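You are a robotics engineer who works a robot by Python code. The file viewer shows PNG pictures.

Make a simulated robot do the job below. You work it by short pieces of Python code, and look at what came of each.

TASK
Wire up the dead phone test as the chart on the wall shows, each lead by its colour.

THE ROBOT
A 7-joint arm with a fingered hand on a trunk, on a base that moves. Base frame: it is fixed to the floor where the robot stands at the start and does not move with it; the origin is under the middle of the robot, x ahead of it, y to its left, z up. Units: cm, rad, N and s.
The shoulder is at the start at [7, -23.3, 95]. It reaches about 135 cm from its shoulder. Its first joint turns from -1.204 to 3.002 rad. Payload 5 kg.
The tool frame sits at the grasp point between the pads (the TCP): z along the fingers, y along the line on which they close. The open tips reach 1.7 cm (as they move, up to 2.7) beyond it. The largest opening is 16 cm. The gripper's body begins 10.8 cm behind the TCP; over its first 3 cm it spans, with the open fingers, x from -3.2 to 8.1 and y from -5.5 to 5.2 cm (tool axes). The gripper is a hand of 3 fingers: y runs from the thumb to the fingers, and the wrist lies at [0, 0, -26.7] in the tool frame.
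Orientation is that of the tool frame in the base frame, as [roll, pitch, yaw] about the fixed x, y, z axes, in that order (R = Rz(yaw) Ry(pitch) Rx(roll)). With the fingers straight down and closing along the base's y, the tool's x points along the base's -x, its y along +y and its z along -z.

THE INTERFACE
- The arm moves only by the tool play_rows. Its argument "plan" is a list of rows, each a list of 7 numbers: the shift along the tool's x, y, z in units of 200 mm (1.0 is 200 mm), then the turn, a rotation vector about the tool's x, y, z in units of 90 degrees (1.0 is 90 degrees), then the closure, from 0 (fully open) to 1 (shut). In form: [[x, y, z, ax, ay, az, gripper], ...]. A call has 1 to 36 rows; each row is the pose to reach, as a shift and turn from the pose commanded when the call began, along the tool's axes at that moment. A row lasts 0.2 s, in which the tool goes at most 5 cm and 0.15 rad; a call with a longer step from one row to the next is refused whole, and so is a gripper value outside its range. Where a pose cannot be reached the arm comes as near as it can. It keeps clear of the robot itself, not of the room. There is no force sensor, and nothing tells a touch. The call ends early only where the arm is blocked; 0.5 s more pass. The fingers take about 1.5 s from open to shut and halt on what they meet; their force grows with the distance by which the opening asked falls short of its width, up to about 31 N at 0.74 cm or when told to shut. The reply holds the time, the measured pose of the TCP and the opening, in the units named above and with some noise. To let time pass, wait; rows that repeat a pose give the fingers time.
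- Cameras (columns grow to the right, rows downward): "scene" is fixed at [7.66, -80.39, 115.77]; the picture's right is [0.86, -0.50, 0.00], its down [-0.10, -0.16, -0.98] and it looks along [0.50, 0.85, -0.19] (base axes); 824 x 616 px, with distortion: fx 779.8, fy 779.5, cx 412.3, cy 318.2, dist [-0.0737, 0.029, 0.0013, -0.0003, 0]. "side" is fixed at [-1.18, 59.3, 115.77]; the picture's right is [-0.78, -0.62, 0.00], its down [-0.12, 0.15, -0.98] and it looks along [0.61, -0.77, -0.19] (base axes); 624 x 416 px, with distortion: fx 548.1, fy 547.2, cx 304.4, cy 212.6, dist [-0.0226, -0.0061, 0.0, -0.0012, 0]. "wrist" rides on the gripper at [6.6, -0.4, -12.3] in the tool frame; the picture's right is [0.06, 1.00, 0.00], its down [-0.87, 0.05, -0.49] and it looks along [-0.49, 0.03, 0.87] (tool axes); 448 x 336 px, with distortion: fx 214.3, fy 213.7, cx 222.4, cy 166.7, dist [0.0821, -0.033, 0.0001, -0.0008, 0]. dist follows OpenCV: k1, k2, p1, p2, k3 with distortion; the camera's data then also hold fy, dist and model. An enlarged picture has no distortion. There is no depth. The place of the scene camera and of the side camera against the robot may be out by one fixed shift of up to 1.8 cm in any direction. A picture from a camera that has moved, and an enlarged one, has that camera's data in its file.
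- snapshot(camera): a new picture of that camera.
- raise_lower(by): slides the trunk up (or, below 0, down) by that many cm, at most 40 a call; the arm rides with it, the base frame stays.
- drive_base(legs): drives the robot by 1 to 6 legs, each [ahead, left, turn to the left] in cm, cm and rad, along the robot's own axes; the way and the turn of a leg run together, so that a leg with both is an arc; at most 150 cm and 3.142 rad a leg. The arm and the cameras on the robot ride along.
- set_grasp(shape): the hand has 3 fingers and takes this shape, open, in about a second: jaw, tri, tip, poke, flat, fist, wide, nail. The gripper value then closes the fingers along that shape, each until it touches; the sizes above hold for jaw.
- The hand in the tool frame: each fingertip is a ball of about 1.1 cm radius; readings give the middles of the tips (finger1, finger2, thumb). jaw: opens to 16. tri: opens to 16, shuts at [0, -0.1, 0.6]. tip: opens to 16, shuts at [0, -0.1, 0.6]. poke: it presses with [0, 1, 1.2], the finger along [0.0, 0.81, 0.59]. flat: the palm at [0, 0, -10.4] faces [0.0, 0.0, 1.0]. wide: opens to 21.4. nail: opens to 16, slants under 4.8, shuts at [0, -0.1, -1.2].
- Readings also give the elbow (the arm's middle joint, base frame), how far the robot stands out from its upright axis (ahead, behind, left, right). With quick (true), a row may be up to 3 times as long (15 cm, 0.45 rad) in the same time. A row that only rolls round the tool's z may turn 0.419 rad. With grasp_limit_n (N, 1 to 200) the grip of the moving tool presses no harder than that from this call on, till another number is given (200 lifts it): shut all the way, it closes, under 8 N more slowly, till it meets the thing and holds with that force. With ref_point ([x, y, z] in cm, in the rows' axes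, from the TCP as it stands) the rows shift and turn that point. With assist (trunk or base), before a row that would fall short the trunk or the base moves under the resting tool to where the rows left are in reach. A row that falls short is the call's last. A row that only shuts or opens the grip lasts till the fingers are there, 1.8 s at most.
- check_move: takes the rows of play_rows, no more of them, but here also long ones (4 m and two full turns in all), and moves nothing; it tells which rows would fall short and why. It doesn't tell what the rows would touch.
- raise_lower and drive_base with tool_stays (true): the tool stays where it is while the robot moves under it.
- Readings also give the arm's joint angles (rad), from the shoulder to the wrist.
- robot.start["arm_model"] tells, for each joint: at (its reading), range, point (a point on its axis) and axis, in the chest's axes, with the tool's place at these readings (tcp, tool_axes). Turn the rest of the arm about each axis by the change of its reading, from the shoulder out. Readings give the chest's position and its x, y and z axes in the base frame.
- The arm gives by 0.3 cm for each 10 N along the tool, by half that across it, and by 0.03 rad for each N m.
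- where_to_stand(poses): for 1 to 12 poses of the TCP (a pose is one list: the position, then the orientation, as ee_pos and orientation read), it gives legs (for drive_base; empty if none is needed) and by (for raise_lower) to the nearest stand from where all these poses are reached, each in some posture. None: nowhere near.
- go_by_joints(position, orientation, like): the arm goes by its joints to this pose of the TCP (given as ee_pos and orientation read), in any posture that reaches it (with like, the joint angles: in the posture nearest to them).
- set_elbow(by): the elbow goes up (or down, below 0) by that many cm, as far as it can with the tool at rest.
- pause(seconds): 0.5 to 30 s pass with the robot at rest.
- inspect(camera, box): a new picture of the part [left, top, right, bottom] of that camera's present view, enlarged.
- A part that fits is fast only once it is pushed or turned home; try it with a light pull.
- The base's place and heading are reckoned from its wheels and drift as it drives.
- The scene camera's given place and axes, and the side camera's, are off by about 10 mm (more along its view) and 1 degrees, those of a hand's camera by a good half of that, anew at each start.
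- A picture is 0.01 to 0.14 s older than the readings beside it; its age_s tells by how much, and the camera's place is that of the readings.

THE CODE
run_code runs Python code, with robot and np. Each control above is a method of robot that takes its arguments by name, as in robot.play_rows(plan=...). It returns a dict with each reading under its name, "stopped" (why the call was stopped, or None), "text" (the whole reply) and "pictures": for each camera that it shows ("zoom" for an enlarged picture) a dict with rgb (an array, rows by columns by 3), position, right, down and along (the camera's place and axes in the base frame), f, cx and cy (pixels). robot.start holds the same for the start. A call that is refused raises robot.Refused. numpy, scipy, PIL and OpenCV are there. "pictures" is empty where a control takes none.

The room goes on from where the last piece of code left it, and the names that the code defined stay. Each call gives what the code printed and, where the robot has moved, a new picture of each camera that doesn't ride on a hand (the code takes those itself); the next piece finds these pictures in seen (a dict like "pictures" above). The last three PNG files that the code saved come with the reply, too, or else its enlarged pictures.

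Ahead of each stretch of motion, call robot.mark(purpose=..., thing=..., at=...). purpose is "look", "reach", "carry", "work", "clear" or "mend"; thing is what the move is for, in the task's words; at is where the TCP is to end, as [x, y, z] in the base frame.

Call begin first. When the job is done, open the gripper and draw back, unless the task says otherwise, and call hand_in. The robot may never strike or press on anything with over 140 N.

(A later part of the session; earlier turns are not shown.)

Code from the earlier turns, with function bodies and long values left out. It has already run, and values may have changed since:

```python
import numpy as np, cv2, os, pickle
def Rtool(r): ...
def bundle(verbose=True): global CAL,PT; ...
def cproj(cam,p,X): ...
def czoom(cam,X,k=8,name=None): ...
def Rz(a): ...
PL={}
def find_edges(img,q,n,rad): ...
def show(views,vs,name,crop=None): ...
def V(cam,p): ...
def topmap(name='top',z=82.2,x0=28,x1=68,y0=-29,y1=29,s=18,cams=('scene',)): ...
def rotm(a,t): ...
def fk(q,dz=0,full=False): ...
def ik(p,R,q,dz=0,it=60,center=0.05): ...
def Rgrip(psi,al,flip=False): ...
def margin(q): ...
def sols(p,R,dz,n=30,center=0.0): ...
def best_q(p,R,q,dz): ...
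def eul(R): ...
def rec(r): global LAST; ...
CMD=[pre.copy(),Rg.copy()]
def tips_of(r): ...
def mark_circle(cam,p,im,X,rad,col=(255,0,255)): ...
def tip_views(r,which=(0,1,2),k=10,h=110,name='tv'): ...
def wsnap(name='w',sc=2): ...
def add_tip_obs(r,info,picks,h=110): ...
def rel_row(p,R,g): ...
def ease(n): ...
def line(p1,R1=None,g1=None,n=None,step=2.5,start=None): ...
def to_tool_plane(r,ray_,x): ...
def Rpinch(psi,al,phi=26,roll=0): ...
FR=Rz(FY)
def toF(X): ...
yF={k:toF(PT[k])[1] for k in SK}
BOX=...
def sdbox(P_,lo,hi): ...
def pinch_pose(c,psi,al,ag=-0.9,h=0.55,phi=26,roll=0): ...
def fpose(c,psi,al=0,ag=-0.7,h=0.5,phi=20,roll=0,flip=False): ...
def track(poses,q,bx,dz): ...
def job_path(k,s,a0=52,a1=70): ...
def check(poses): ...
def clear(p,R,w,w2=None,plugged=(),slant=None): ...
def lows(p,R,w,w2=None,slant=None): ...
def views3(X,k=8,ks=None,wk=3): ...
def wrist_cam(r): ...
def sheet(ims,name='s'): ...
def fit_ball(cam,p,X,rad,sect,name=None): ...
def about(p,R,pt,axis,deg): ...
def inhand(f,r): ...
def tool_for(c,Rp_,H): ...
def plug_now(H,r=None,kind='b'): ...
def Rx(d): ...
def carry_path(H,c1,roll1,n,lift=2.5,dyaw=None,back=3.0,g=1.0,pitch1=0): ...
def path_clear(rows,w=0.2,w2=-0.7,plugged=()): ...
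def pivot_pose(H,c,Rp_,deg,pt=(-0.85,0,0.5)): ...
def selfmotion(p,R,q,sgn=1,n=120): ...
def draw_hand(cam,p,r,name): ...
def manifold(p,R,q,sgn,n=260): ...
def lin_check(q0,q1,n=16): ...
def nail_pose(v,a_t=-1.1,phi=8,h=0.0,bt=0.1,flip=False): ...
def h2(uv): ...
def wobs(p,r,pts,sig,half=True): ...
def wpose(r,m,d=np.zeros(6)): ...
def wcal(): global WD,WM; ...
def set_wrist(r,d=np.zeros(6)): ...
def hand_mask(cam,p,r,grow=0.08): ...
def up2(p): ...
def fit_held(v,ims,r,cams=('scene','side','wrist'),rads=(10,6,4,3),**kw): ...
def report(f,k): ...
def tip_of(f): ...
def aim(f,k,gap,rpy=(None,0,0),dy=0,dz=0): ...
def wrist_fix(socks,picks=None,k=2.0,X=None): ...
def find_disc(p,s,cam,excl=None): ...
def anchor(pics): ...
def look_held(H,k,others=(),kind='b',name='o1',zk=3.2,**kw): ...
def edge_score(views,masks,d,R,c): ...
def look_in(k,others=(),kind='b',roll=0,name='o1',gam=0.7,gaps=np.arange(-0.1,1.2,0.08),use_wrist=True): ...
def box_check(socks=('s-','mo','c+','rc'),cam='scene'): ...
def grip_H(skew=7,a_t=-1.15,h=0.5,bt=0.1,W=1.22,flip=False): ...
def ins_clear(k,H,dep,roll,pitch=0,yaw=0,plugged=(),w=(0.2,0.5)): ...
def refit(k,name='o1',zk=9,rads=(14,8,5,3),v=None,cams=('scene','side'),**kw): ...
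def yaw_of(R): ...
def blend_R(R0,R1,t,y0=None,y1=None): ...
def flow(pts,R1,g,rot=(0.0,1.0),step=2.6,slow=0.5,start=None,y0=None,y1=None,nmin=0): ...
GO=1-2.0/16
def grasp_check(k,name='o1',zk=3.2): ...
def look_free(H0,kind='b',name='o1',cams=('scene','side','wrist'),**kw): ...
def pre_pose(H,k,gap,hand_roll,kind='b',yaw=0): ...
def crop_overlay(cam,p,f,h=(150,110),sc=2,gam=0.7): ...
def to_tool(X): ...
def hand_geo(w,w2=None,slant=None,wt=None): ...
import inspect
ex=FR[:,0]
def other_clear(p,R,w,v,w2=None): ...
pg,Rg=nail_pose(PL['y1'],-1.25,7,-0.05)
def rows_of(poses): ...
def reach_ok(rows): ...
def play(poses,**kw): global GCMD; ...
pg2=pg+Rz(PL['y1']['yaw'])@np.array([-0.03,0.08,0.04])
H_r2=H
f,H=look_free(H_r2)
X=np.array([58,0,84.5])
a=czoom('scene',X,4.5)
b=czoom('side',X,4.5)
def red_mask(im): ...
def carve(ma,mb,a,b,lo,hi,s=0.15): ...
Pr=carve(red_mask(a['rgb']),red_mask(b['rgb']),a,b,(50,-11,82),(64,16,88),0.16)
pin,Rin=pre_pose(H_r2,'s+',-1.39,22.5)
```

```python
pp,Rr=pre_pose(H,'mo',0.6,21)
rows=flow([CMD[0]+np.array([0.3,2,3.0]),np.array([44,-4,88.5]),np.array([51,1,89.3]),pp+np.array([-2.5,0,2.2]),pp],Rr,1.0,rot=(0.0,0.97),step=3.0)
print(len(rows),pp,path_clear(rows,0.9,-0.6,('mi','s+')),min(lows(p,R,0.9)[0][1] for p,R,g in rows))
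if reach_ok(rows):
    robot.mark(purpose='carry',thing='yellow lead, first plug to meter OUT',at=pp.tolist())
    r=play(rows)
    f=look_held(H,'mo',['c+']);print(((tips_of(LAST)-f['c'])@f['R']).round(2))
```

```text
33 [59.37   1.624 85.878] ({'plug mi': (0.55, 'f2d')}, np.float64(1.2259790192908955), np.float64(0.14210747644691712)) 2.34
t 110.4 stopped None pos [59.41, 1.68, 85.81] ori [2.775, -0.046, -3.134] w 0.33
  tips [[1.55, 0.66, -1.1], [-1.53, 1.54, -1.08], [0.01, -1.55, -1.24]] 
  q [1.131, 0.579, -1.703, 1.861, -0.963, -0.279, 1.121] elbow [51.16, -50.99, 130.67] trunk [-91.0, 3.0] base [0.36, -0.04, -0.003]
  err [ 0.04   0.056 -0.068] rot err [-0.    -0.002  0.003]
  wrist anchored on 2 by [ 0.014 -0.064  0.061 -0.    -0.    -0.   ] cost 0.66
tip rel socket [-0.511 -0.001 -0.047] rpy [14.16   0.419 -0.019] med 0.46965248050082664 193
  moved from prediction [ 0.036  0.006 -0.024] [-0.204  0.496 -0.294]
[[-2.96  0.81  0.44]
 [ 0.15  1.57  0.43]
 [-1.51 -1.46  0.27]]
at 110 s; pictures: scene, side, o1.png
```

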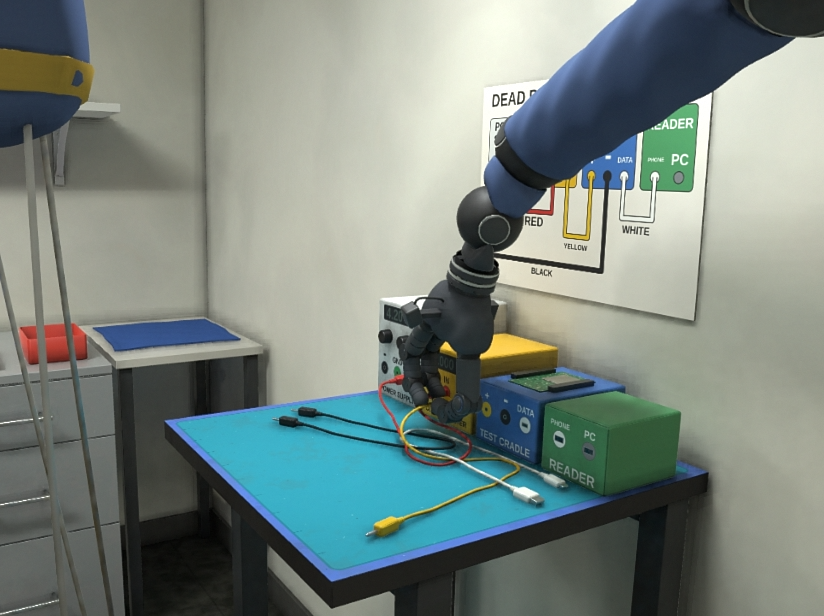

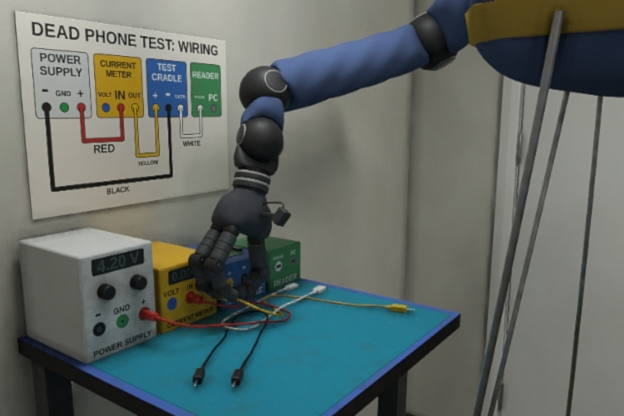

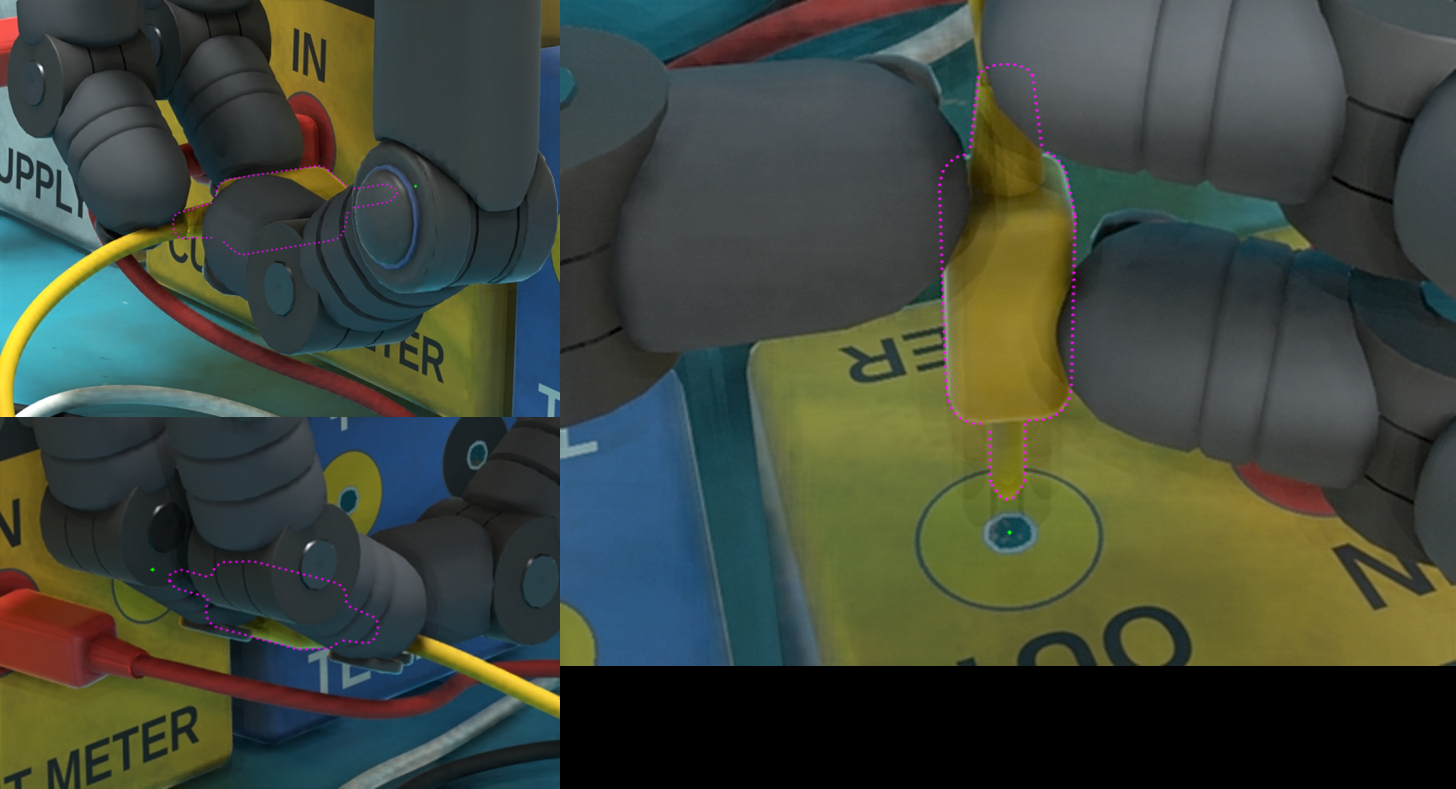

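```python
t=(None,-0.3,0.6)
rows=[aim(f,'mo',g_,t,dz=0.02)+(1.0,) for g_ in (0.25,0.05,-0.2,-0.5,-0.8)]
print(clear(*rows[-1][:2],0.9,-0.6,('mi',)))
robot.mark(purpose='work',thing='yellow lead, first plug into meter OUT',at=rows[-1][0].tolist())
r=play(rows)
fi=look_in('mo',['c+'],roll=14);print(((tips_of(LAST)-fi['c'])@fi['R']).round(2))
```

```text
{'meter': (0.43, 'f2drum'), 'plug mi': (0.53, 'f2d')}
t 111.9 stopped None pos [60.63, 1.88, 85.87] ori [2.771, -0.033, -3.124] w 0.33
  tips [[1.55, 0.66, -1.1], [-1.53, 1.54, -1.08], [0.01, -1.55, -1.24]] 
  q [1.134, 0.576, -1.698, 1.841, -0.96, -0.271, 1.093] elbow [51.3, -50.56, 130.81] trunk [-91.0, 3.0] base [0.36, -0.04, -0.003]
  err [-0.057  0.251 -0.023] rot err [ 0.004 -0.003  0.002]
  wrist anchored on 2 by [-0.025 -0.194 -0.01   0.     0.    -0.001] cost 3.05
  best starts [(np.float64(11.6), np.float64(0.78), 0, 0), (np.float64(10.8), np.float64(0.86), 0, 0), (np.float64(10.2), np.float64(0.7), 0, 0), (np.float64(9.9), np.float64(0.78), 0, -2)]
  gap between body and face 0.74 centre [-2.042  0.02  -0.02 ] rpy [14.522  0.252  0.342] 0.4
[[-2.91  0.95  0.44]
 [ 0.2   1.73  0.46]
 [-1.44 -1.31  0.29]]
at 112 s; pictures: scene, side, o1.png
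```

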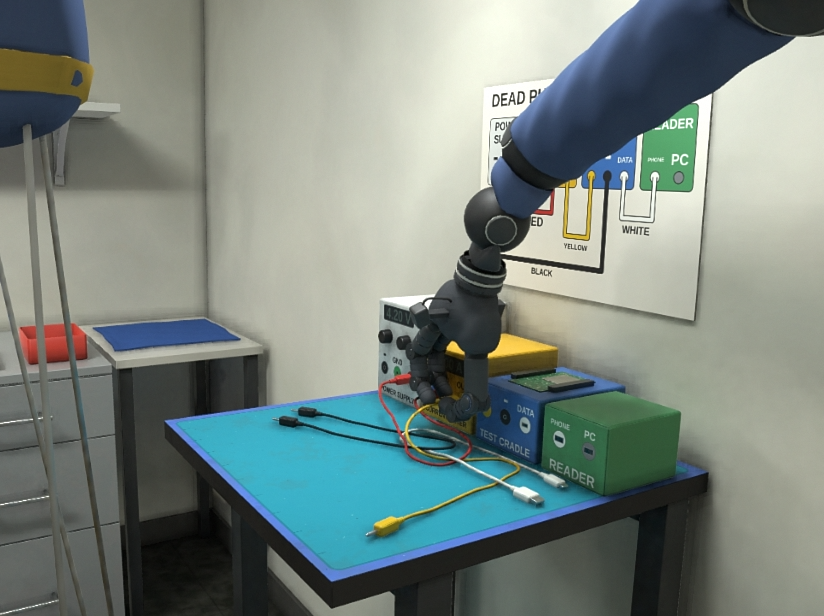

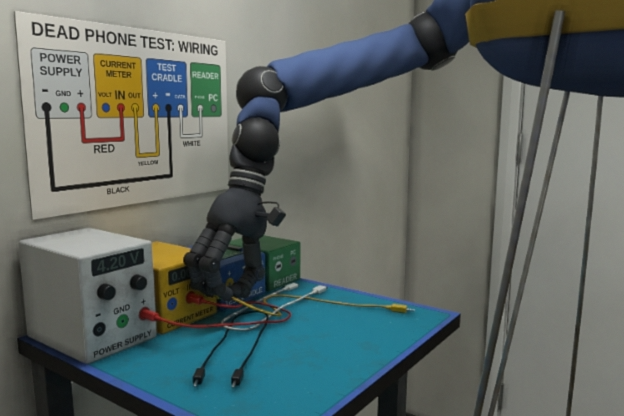

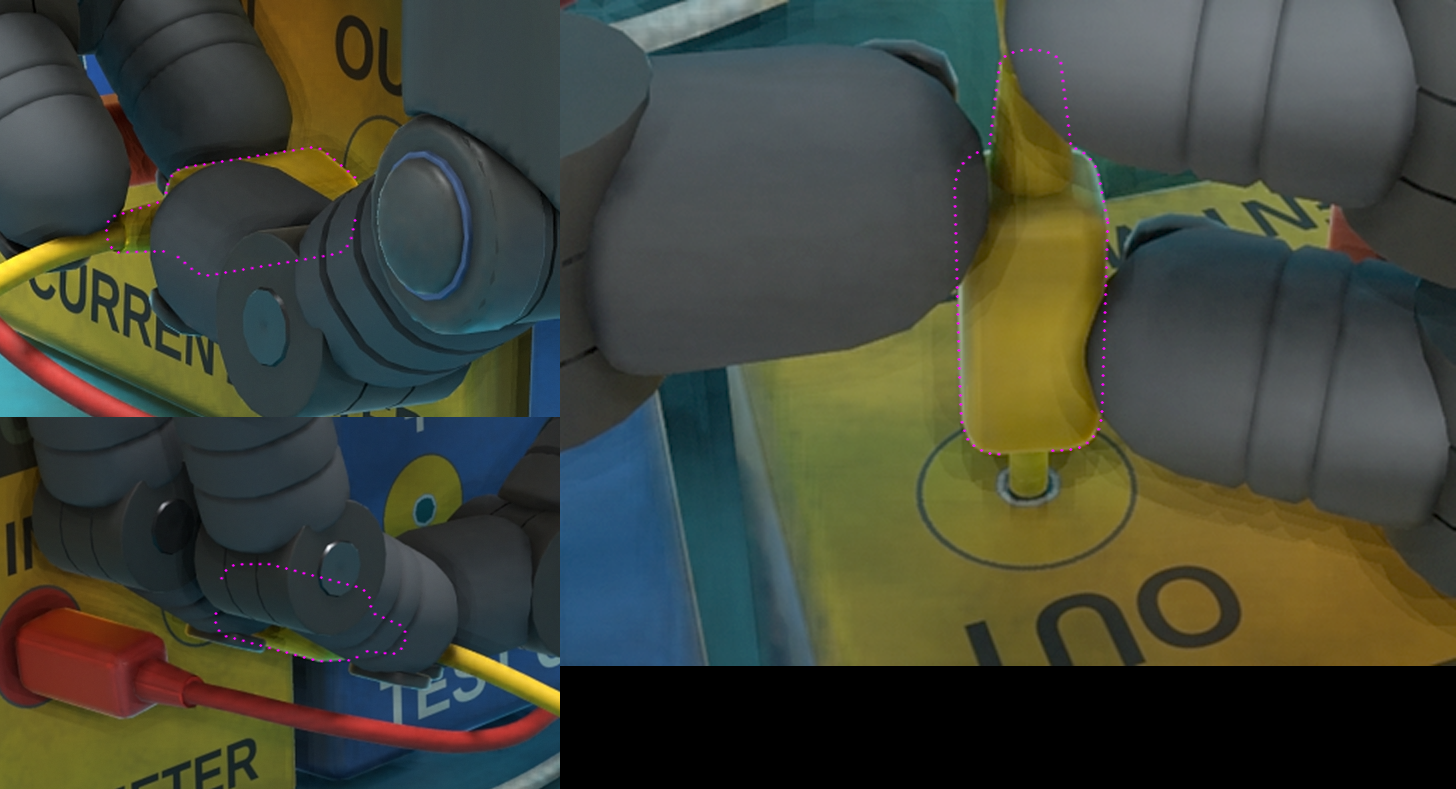

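```python
def face_gaps(p,R,r=None):
    ft=np.array((r or LAST)['fingertips']);G,lab=hand_geo(2*(ft[0,1]-1.1),2*(ft[1,1]-1.1),wt=2*(-ft[2,1]-1.2));F=toF(G[:,:3]@R.T+p);d=-F[:,0]-G[:,3];o={}
    for l,x,ff in zip(lab,d,F):
        key=l+('_hi' if l.endswith('drum') and ff[2]>3.6 else '')
        if key not in o or x<o[key][0]: o[key]=(round(float(x),2),ff[1:].round(1).tolist())
    return sorted(o.items(),key=lambda t:t[1][0])[:6]
print(face_gaps(np.array(LAST['ee_pos']),Rtool(LAST)))
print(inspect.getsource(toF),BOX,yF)
X=PT['mo']+FR@np.array([-0.3,4,3]);set_wrist(LAST)
a=czoom('side',X,10);w=up2(czoom('wrist',X,2.2));b=czoom('scene',X,10)
sheet([w,a,np.zeros((1,1,3),np.uint8)],'s')
```

```text
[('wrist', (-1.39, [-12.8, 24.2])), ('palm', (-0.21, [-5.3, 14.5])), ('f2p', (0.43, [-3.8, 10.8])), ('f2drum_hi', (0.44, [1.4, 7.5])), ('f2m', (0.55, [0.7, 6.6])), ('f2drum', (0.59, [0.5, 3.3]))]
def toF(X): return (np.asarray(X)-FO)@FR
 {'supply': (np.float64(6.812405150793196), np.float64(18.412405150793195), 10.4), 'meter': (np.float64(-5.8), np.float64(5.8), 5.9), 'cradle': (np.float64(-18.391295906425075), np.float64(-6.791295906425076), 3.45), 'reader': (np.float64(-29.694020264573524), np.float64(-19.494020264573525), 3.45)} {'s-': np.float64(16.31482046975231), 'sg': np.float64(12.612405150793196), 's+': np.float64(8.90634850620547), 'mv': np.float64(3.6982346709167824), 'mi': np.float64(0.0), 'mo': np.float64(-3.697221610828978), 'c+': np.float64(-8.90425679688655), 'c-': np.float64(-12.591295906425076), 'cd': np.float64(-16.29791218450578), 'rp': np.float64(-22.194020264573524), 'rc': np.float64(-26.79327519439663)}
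at 112 s; pictures: s.png
```

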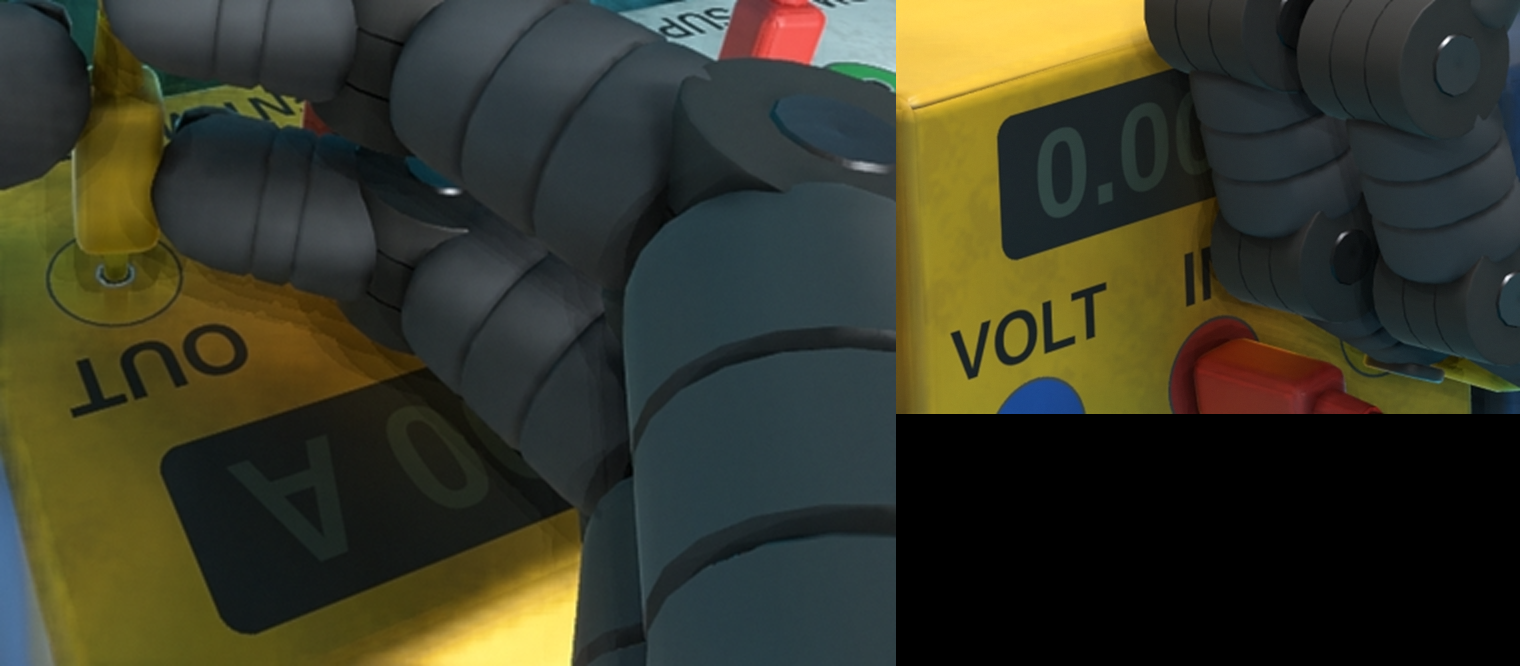

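```python
def push_rows(c,d,pitch=0,yaw=0,n=4,dy=0,dz=0,g=1.0):
    out=[]
    for i in range(1,n+1):
        s=i/n;p,R=about(CMD[0],CMD[1],c,FR[:,1],pitch*s);p,R=about(p,R,c,FR[:,2],yaw*s);out.append((p+FR@np.array([d,dy,dz])*s,R,g))
    return out
rows=push_rows(fi['c']+ex*0.5,1.1,pitch=-1.6,yaw=0.8)
robot.mark(purpose='work',thing='yellow lead, press plug home in meter OUT',at=rows[-1][0].tolist())
r=play(rows,grasp_limit_n=10)
fi=look_in('mo',['c+'],roll=14);print(((tips_of(LAST)-fi['c'])@fi['R']).round(2));print(face_gaps(np.array(LAST['ee_pos']),Rtool(LAST)))
```

```text
t 113.1 stopped None pos [61.5, 1.73, 85.83] ori [2.776, -0.008, -3.113] w 0.27
  tips [[1.55, 0.66, -1.1], [-1.48, 1.42, -1.26], [0.02, -1.5, -1.31]] 
  q [1.136, 0.572, -1.7, 1.833, -0.955, -0.283, 1.068] elbow [51.52, -50.58, 130.55] trunk [-91.0, 3.0] base [0.35, -0.04, -0.003]
  err [-0.301  0.086 -0.011] rot err [-0.002  0.    -0.001]
  wrist anchored on 2 by [-0.099 -0.05  -0.013  0.001  0.    -0.001] cost 1.29
  best starts [(np.float64(13.1), np.float64(0.06), 0, 0), (np.float64(12.3), np.float64(0.06), 0, -2), (np.float64(12.1), np.float64(0.14), 0, 0), (np.float64(11.0), np.float64(-0.02), 0, 0)]
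  gap between body and face 0.03 centre [-1.331  0.019 -0.019] rpy [14.728  0.286  0.324] 0.44
[[-2.79  0.74  0.41]
 [ 0.25  1.44  0.65]
 [-1.29 -1.45  0.38]]
[('wrist', (-1.74, [-12.9, 24.2])), ('palm', (-0.72, [-5.4, 14.6])), ('f2drum_hi', (-0.17, [1.6, 7.0])), ('f2p', (-0.16, [0.6, 6.6])), ('f2drum', (-0.13, [0.6, 2.8])), ('f2m', (-0.09, [0.6, 6.6]))]
at 113 s; pictures: scene, side, o1.png
```

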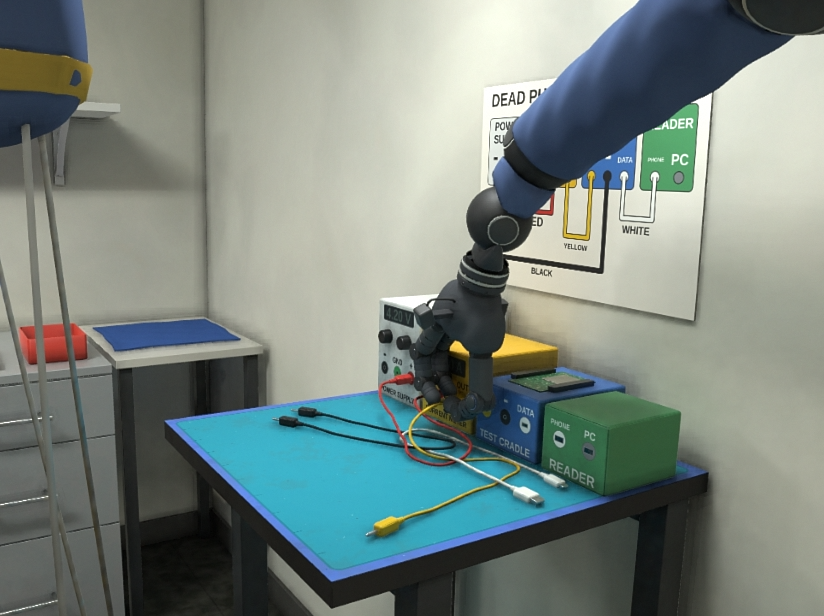

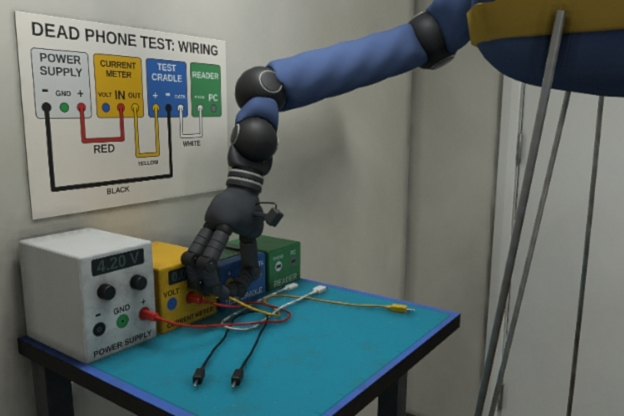

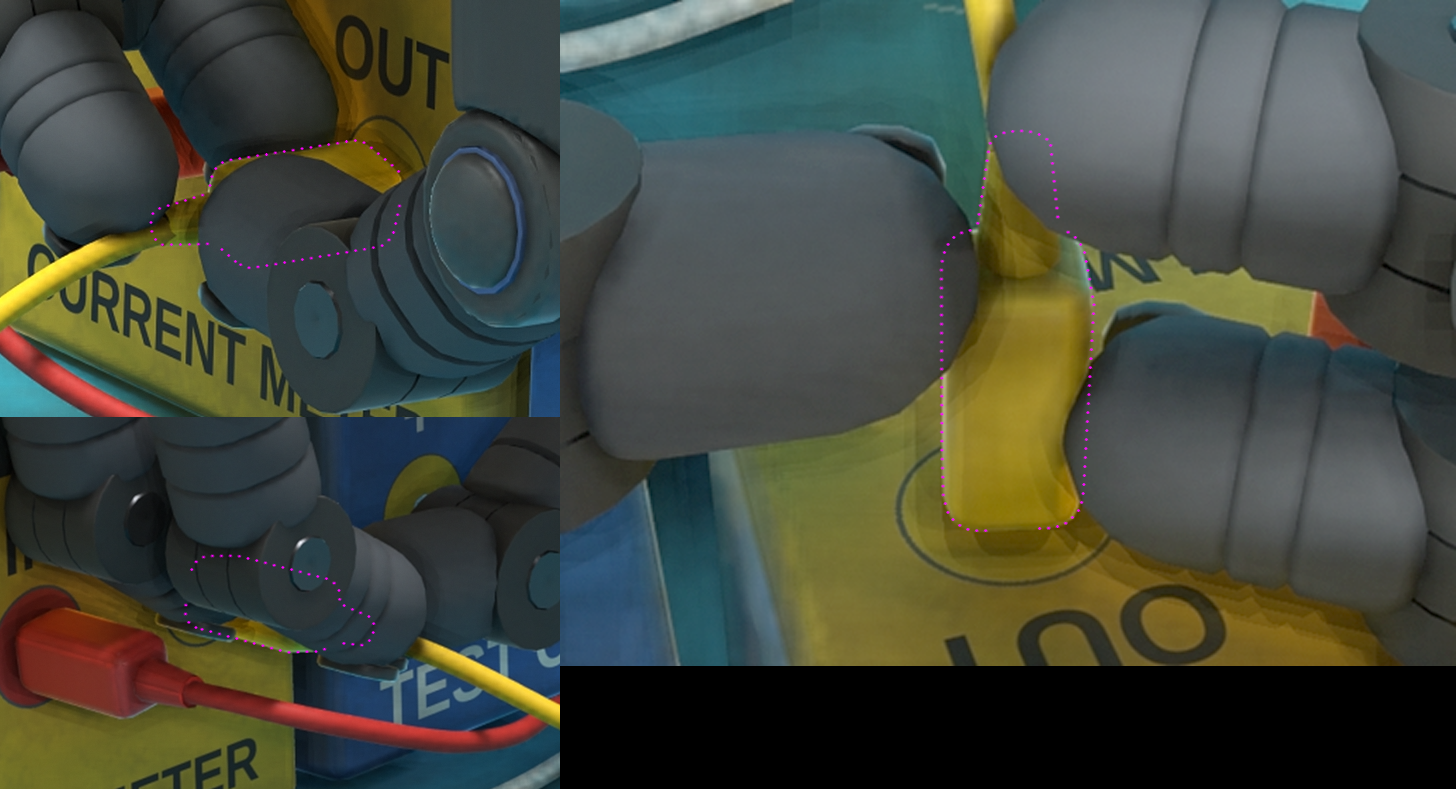

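```python
rows=push_rows(fi['c']+ex*0.3,0.22,pitch=-0.8,yaw=0.6,n=2)
r=play(rows)
fi=look_in('mo',['c+'],roll=14);print(((tips_of(LAST)-fi['c'])@fi['R']).round(2));print(face_gaps(np.array(LAST['ee_pos']),Rtool(LAST)));box_check(('s-','c-','rc'))
```

```text
t 113.9 stopped None pos [61.65, 1.84, 85.94] ori [2.777, 0.008, -3.099] w 0.28
  tips [[1.55, 0.66, -1.1], [-1.48, 1.42, -1.26], [0.02, -1.5, -1.31]] 
  q [1.136, 0.574, -1.703, 1.834, -0.946, -0.295, 1.049] elbow [51.31, -51.1, 130.87] trunk [-91.0, 3.0] base [0.35, -0.04, -0.003]
  err [-0.378  0.201  0.117] rot err [-0.003 -0.002  0.002]
  wrist anchored on 1 by [ 0.03  -0.022  0.02   0.    -0.    -0.   ] cost 0.14
  best starts [(np.float64(6.8), np.float64(-0.02), 0, 2), (np.float64(6.6), np.float64(-0.02), 0, 0), (np.float64(6.5), np.float64(-0.02), 0, -2), (np.float64(6.5), np.float64(0.06), 0, 2)]
  gap between body and face -0.03 centre [-1.267 -0.031 -0.026] rpy [12.613  0.419  0.4  ] 0.62
[[-2.72  0.88  0.49]
 [ 0.3   1.62  0.8 ]
 [-1.19 -1.28  0.41]]
[('wrist', (-1.63, [-12.7, 24.4])), ('palm', (-0.7, [-7.7, 11.1])), ('f2drum', (-0.19, [-0.4, 1.6])), ('f2drum_hi', (-0.17, [-0.0, 3.6])), ('f2p', (-0.14, [0.7, 6.7])), ('f2m', (-0.11, [-0.2, 2.6]))]
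   s- [ 0.2 -0.5]   c- [-0.3  1.1]   rc [-0.6  0.4]
at 114 s; pictures: scene, side, o1.png
```

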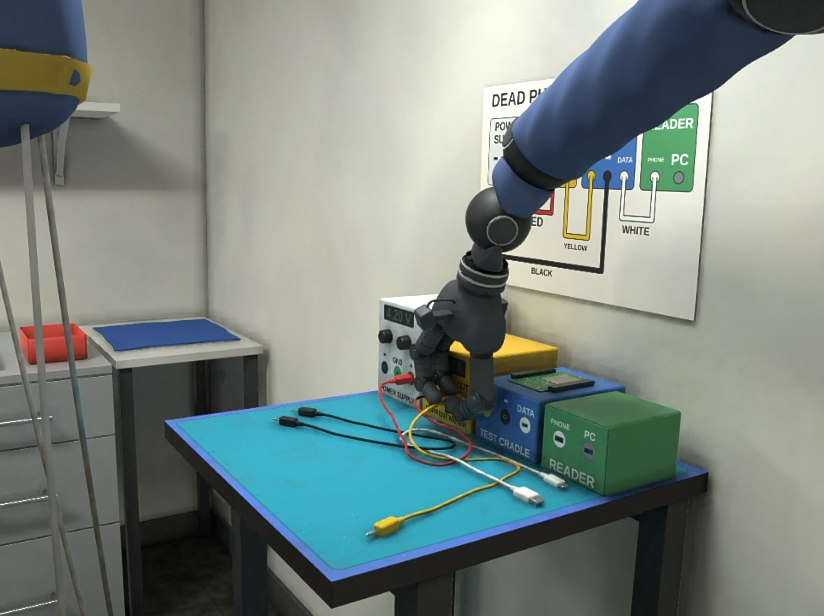

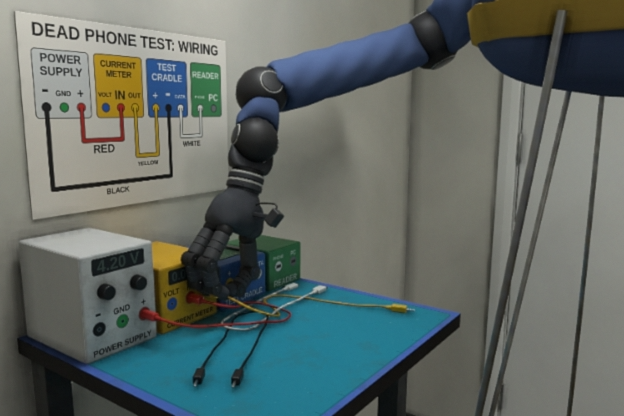

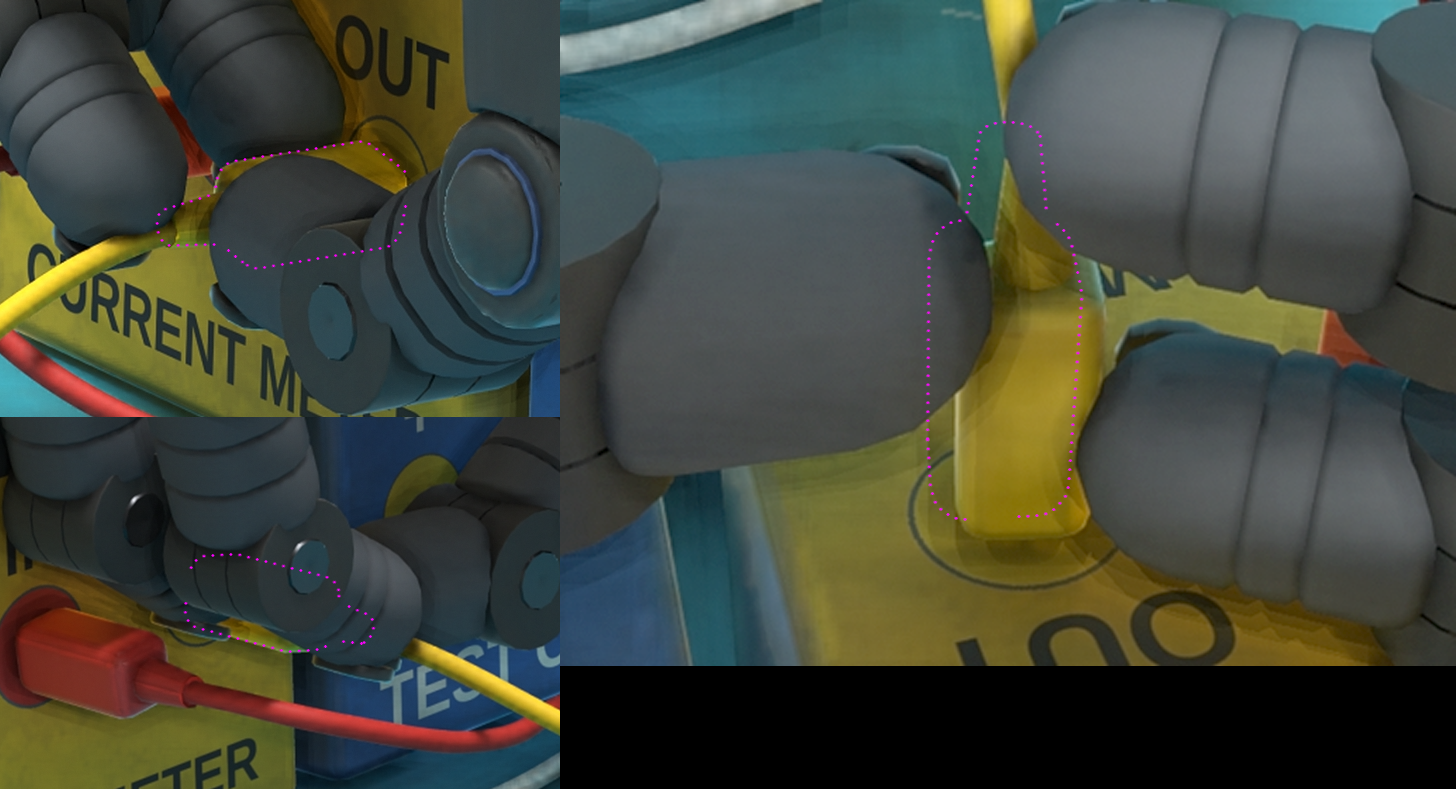

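```python
def pull_test(thing,relax=0.42,more=0.6):
    p0,R0=CMD[0].copy(),CMD[1].copy()
    rows=[(p0-ex*d,R0,1.0) for d in (relax*0.5,relax,relax+more*0.5,relax+more)]
    robot.mark(purpose='work',thing=thing,at=rows[-1][0].tolist())
    return play(rows,grasp_limit_n=2)
r=pull_test('yellow lead, light pull on plug in meter OUT')
fi=look_in('mo',['c+'],roll=14);print(((tips_of(LAST)-fi['c'])@fi['R']).round(2))
```

```text
t 114.9 stopped None pos [61.17, 1.76, 85.8] ori [2.775, 0.01, -3.101] w 0.28
  tips [[1.55, 0.66, -1.1], [-1.49, 1.49, -1.14], [-0.02, -1.61, -1.33]] 
  q [1.133, 0.579, -1.702, 1.85, -0.946, -0.309, 1.056] elbow [51.63, -51.0, 130.47] trunk [-91.0, 3.0] base [0.38, -0.04, -0.003]
  err [ 0.161  0.158 -0.023] rot err [-0.001 -0.004  0.   ]
  wrist anchored on 2 by [ 0.142 -0.073  0.011  0.001  0.    -0.001] cost 2.79
  best starts [(np.float64(11.8), np.float64(-0.02), -2.5, -2), (np.float64(11.6), np.float64(0.06), -2.5, -2), (np.float64(11.5), np.float64(0.06), 0, 0), (np.float64(11.0), np.float64(-0.02), 0, 0)]
  gap between body and face -0.06 centre [-1.243  0.043 -0.078] rpy [14.91  -1.067 -0.421] 0.4
[[-3.23  0.72  0.49]
 [-0.19  1.57  0.58]
 [-1.64 -1.54  0.46]]
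at 115 s; pictures: scene, side, o1.png
```

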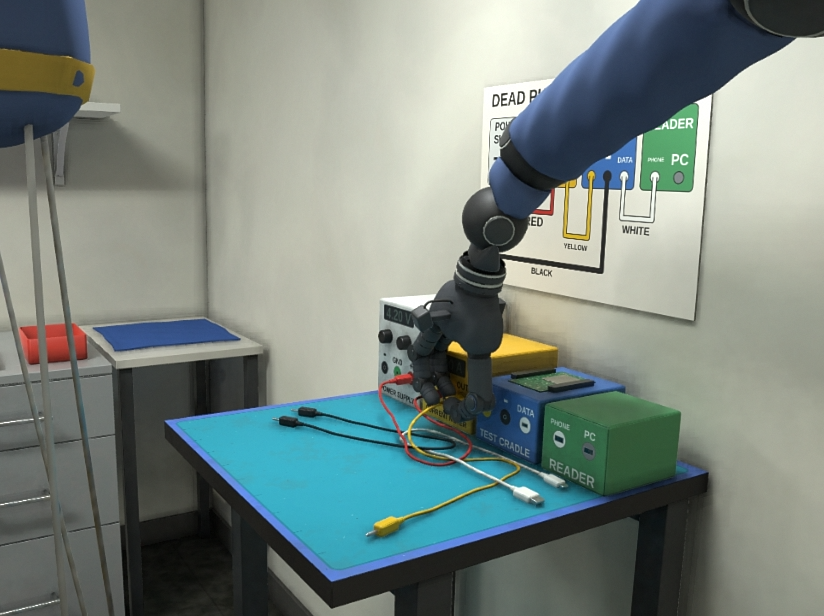

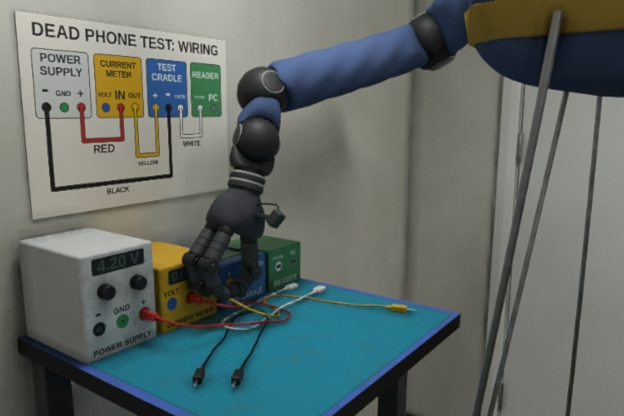

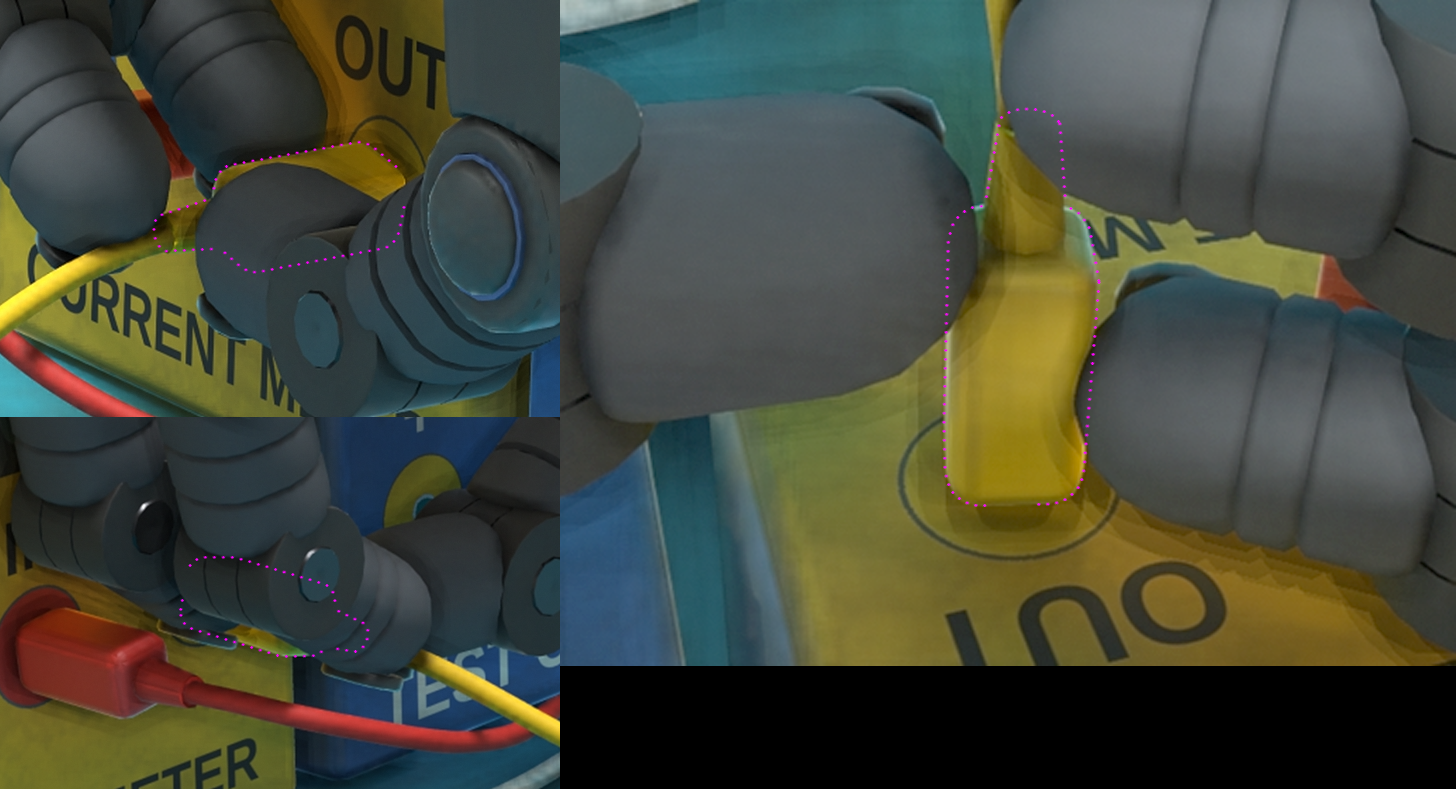

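```python
f=refit('y2','o1')
p0,R0=CMD[0].copy(),CMD[1].copy();up=-R0[:,2];g15=1-1.55/16
out=[(p0,R0,g15),(p0-ex*0.2+up*0.7,R0,g15),(p0-ex*0.6+up*1.6,R0,GO),(p0-ex*1.3+up*2.7,R0,GO)]
print(path_clear(out,1.55,1.55,('mi',)),path_clear(out[2:],2,2,('mi',)))
pg,Rg=nail_pose(PL['y2'],-1.3,5,-0.05);hov=pg+np.array([0,0,2.0])
rows=flow([out[-1][0]+np.array([-3,-2,3.0]),np.array([49,-11,92.]),hov+np.array([0.3,0.3,5]),hov],Rg,GO,rot=(0.0,0.95),step=3.0,start=out[-1][:2])
print(len(rows),path_clear(rows,2,2,('mi','s+','mo')),min(lows(p,R,2)[0][1] for p,R,g in rows[:-8]))
topmap('top')
```

```text
y2 [ 40.629 -20.389  82.657] moved [-0.003 -0.002  0.   ] rpy [   1.15    -0.129 -162.932] 0.52
({'meter': (0.45, 'f2drum'), 'plug mi': (0.22, 'f2d')}, np.float64(1.306435976928191), np.float64(0.0)) ({'meter': (1.06, 'f2drum')}, np.float64(1.7112704945847044), np.float64(0.0))
31 ({}, np.float64(3.2429785169371823), np.float64(0.14275716895013557)) 5.46
at 115 s; pictures: o1.png, top.png
```

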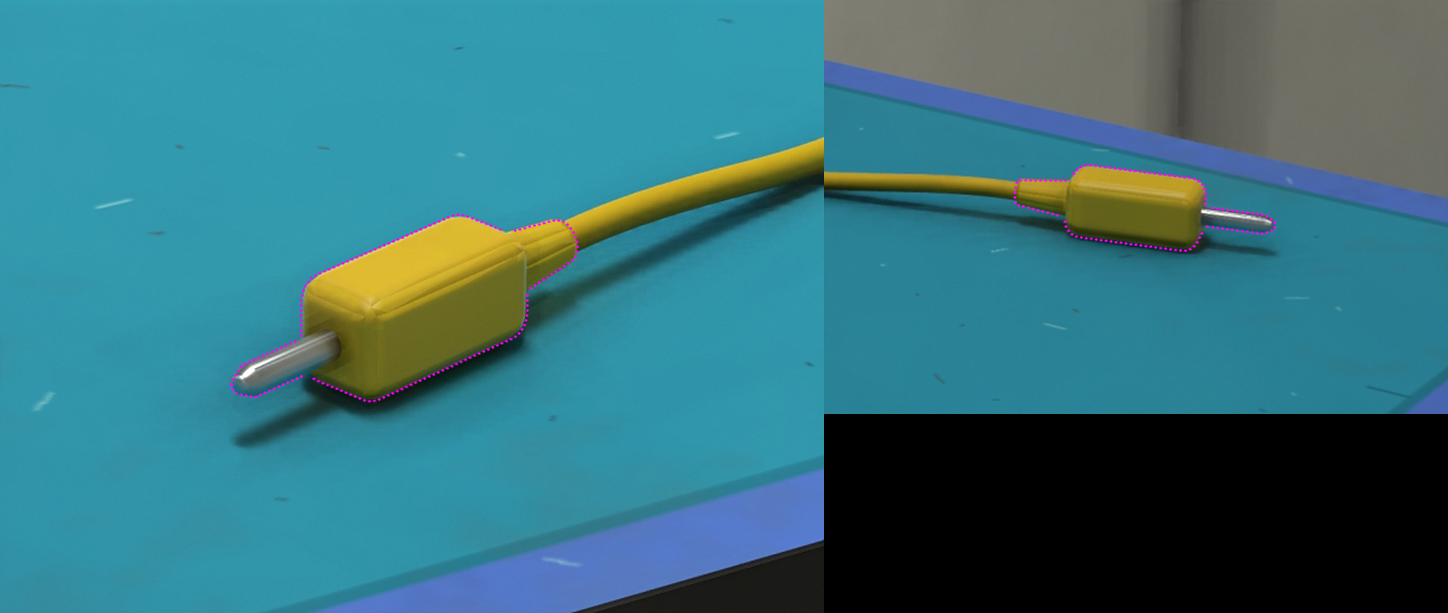

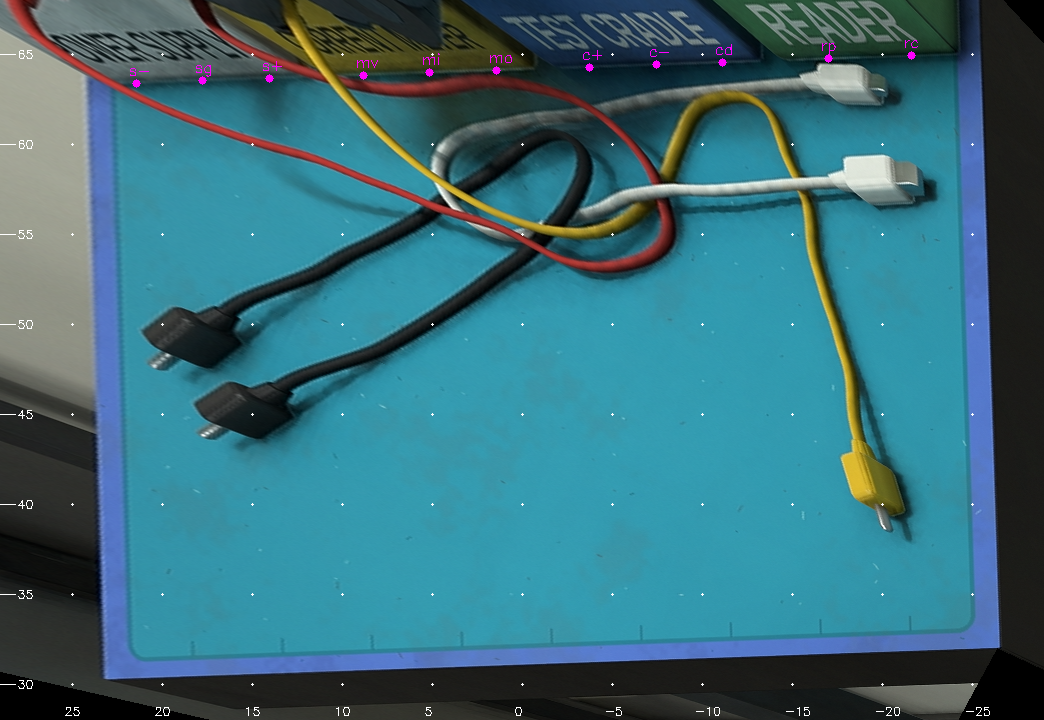

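```python
robot.mark(purpose='clear',thing='yellow lead, first plug',at=out[-1][0].tolist())
r=play(out,grasp_limit_n=6)
rows=flow([CMD[0]+np.array([-2.5,-1.5,2.5]),np.array([49,-11,92.]),hov+np.array([0.3,0.3,5]),hov],Rg,GO,rot=(0.0,0.95),step=3.0)
if reach_ok(rows):
    robot.mark(purpose='reach',thing='yellow lead, second plug',at=pg.tolist())
    r=play(rows)
    refit('y2','o2');f,Tf=grasp_check('y2')
    fi=look_in('mo',roll=14,use_wrist=False,name='o3')
```

```text
t 116.8 stopped None pos [59.77, 0.56, 88.25] ori [2.775, 0.01, -3.101] w 1.89
  tips [[1.47, 2.02, -1.04], [-1.57, 1.97, -1.17], [0.0, -2.2, -1.29]] 
  q [1.159, 0.613, -1.702, 1.92, -0.967, -0.311, 1.098] elbow [50.71, -52.29, 132.02] trunk [-91.0, 3.0] base [0.36, -0.04, -0.003]
  err [ 0.037 -0.023 -0.093] rot err [-0.001 -0.004  0.   ]
t 123.4 stopped None pos [42.14, -19.79, 83.92] ori [3.141, 0.002, 0.387] w 1.9
  tips [[1.47, 2.02, -1.04], [-1.48, 2.13, -1.12], [0.0, -2.2, -1.29]] 
  q [1.316, 0.71, -2.162, 2.22, -1.042, -0.6, -2.124] elbow [49.59, -57.73, 138.56] trunk [-91.0, 3.0] base [0.36, -0.04, -0.003]
  err [ 0.173  0.078 -0.149] rot err [-0.001  0.002  0.002]
y2 [ 40.621 -20.407  82.667] moved [-0.008 -0.018  0.01 ] rpy [  -0.346   -0.191 -162.936] 0.49
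  seen from wrist: shift [-0.285  0.116 -0.002] dyaw -0.0 med 0.50
  shut tips in plug frame [[-2.98, 1.11, 2.4], [0.01, 1.38, 2.41], [-1.21, -1.87, 2.55]] open [[-2.99, 1.62, 2.29], [-0.07, 1.99, 2.38], [-1.15, -2.45, 2.54]]
  best starts [(np.float64(13.4), np.float64(-0.02), -2.5, 0), (np.float64(13.4), np.float64(-0.02), -2.5, 2), (np.float64(12.9), np.float64(0.06), -2.5, 0), (np.float64(12.8), np.float64(-0.02), -2.5, -2)]
  gap between body and face -0.01 centre [-1.295  0.007 -0.063] rpy [15.058 -1.363 -0.122] 0.44
at 123 s; pictures: scene, side, o2.png, o1.png, o3.png
```

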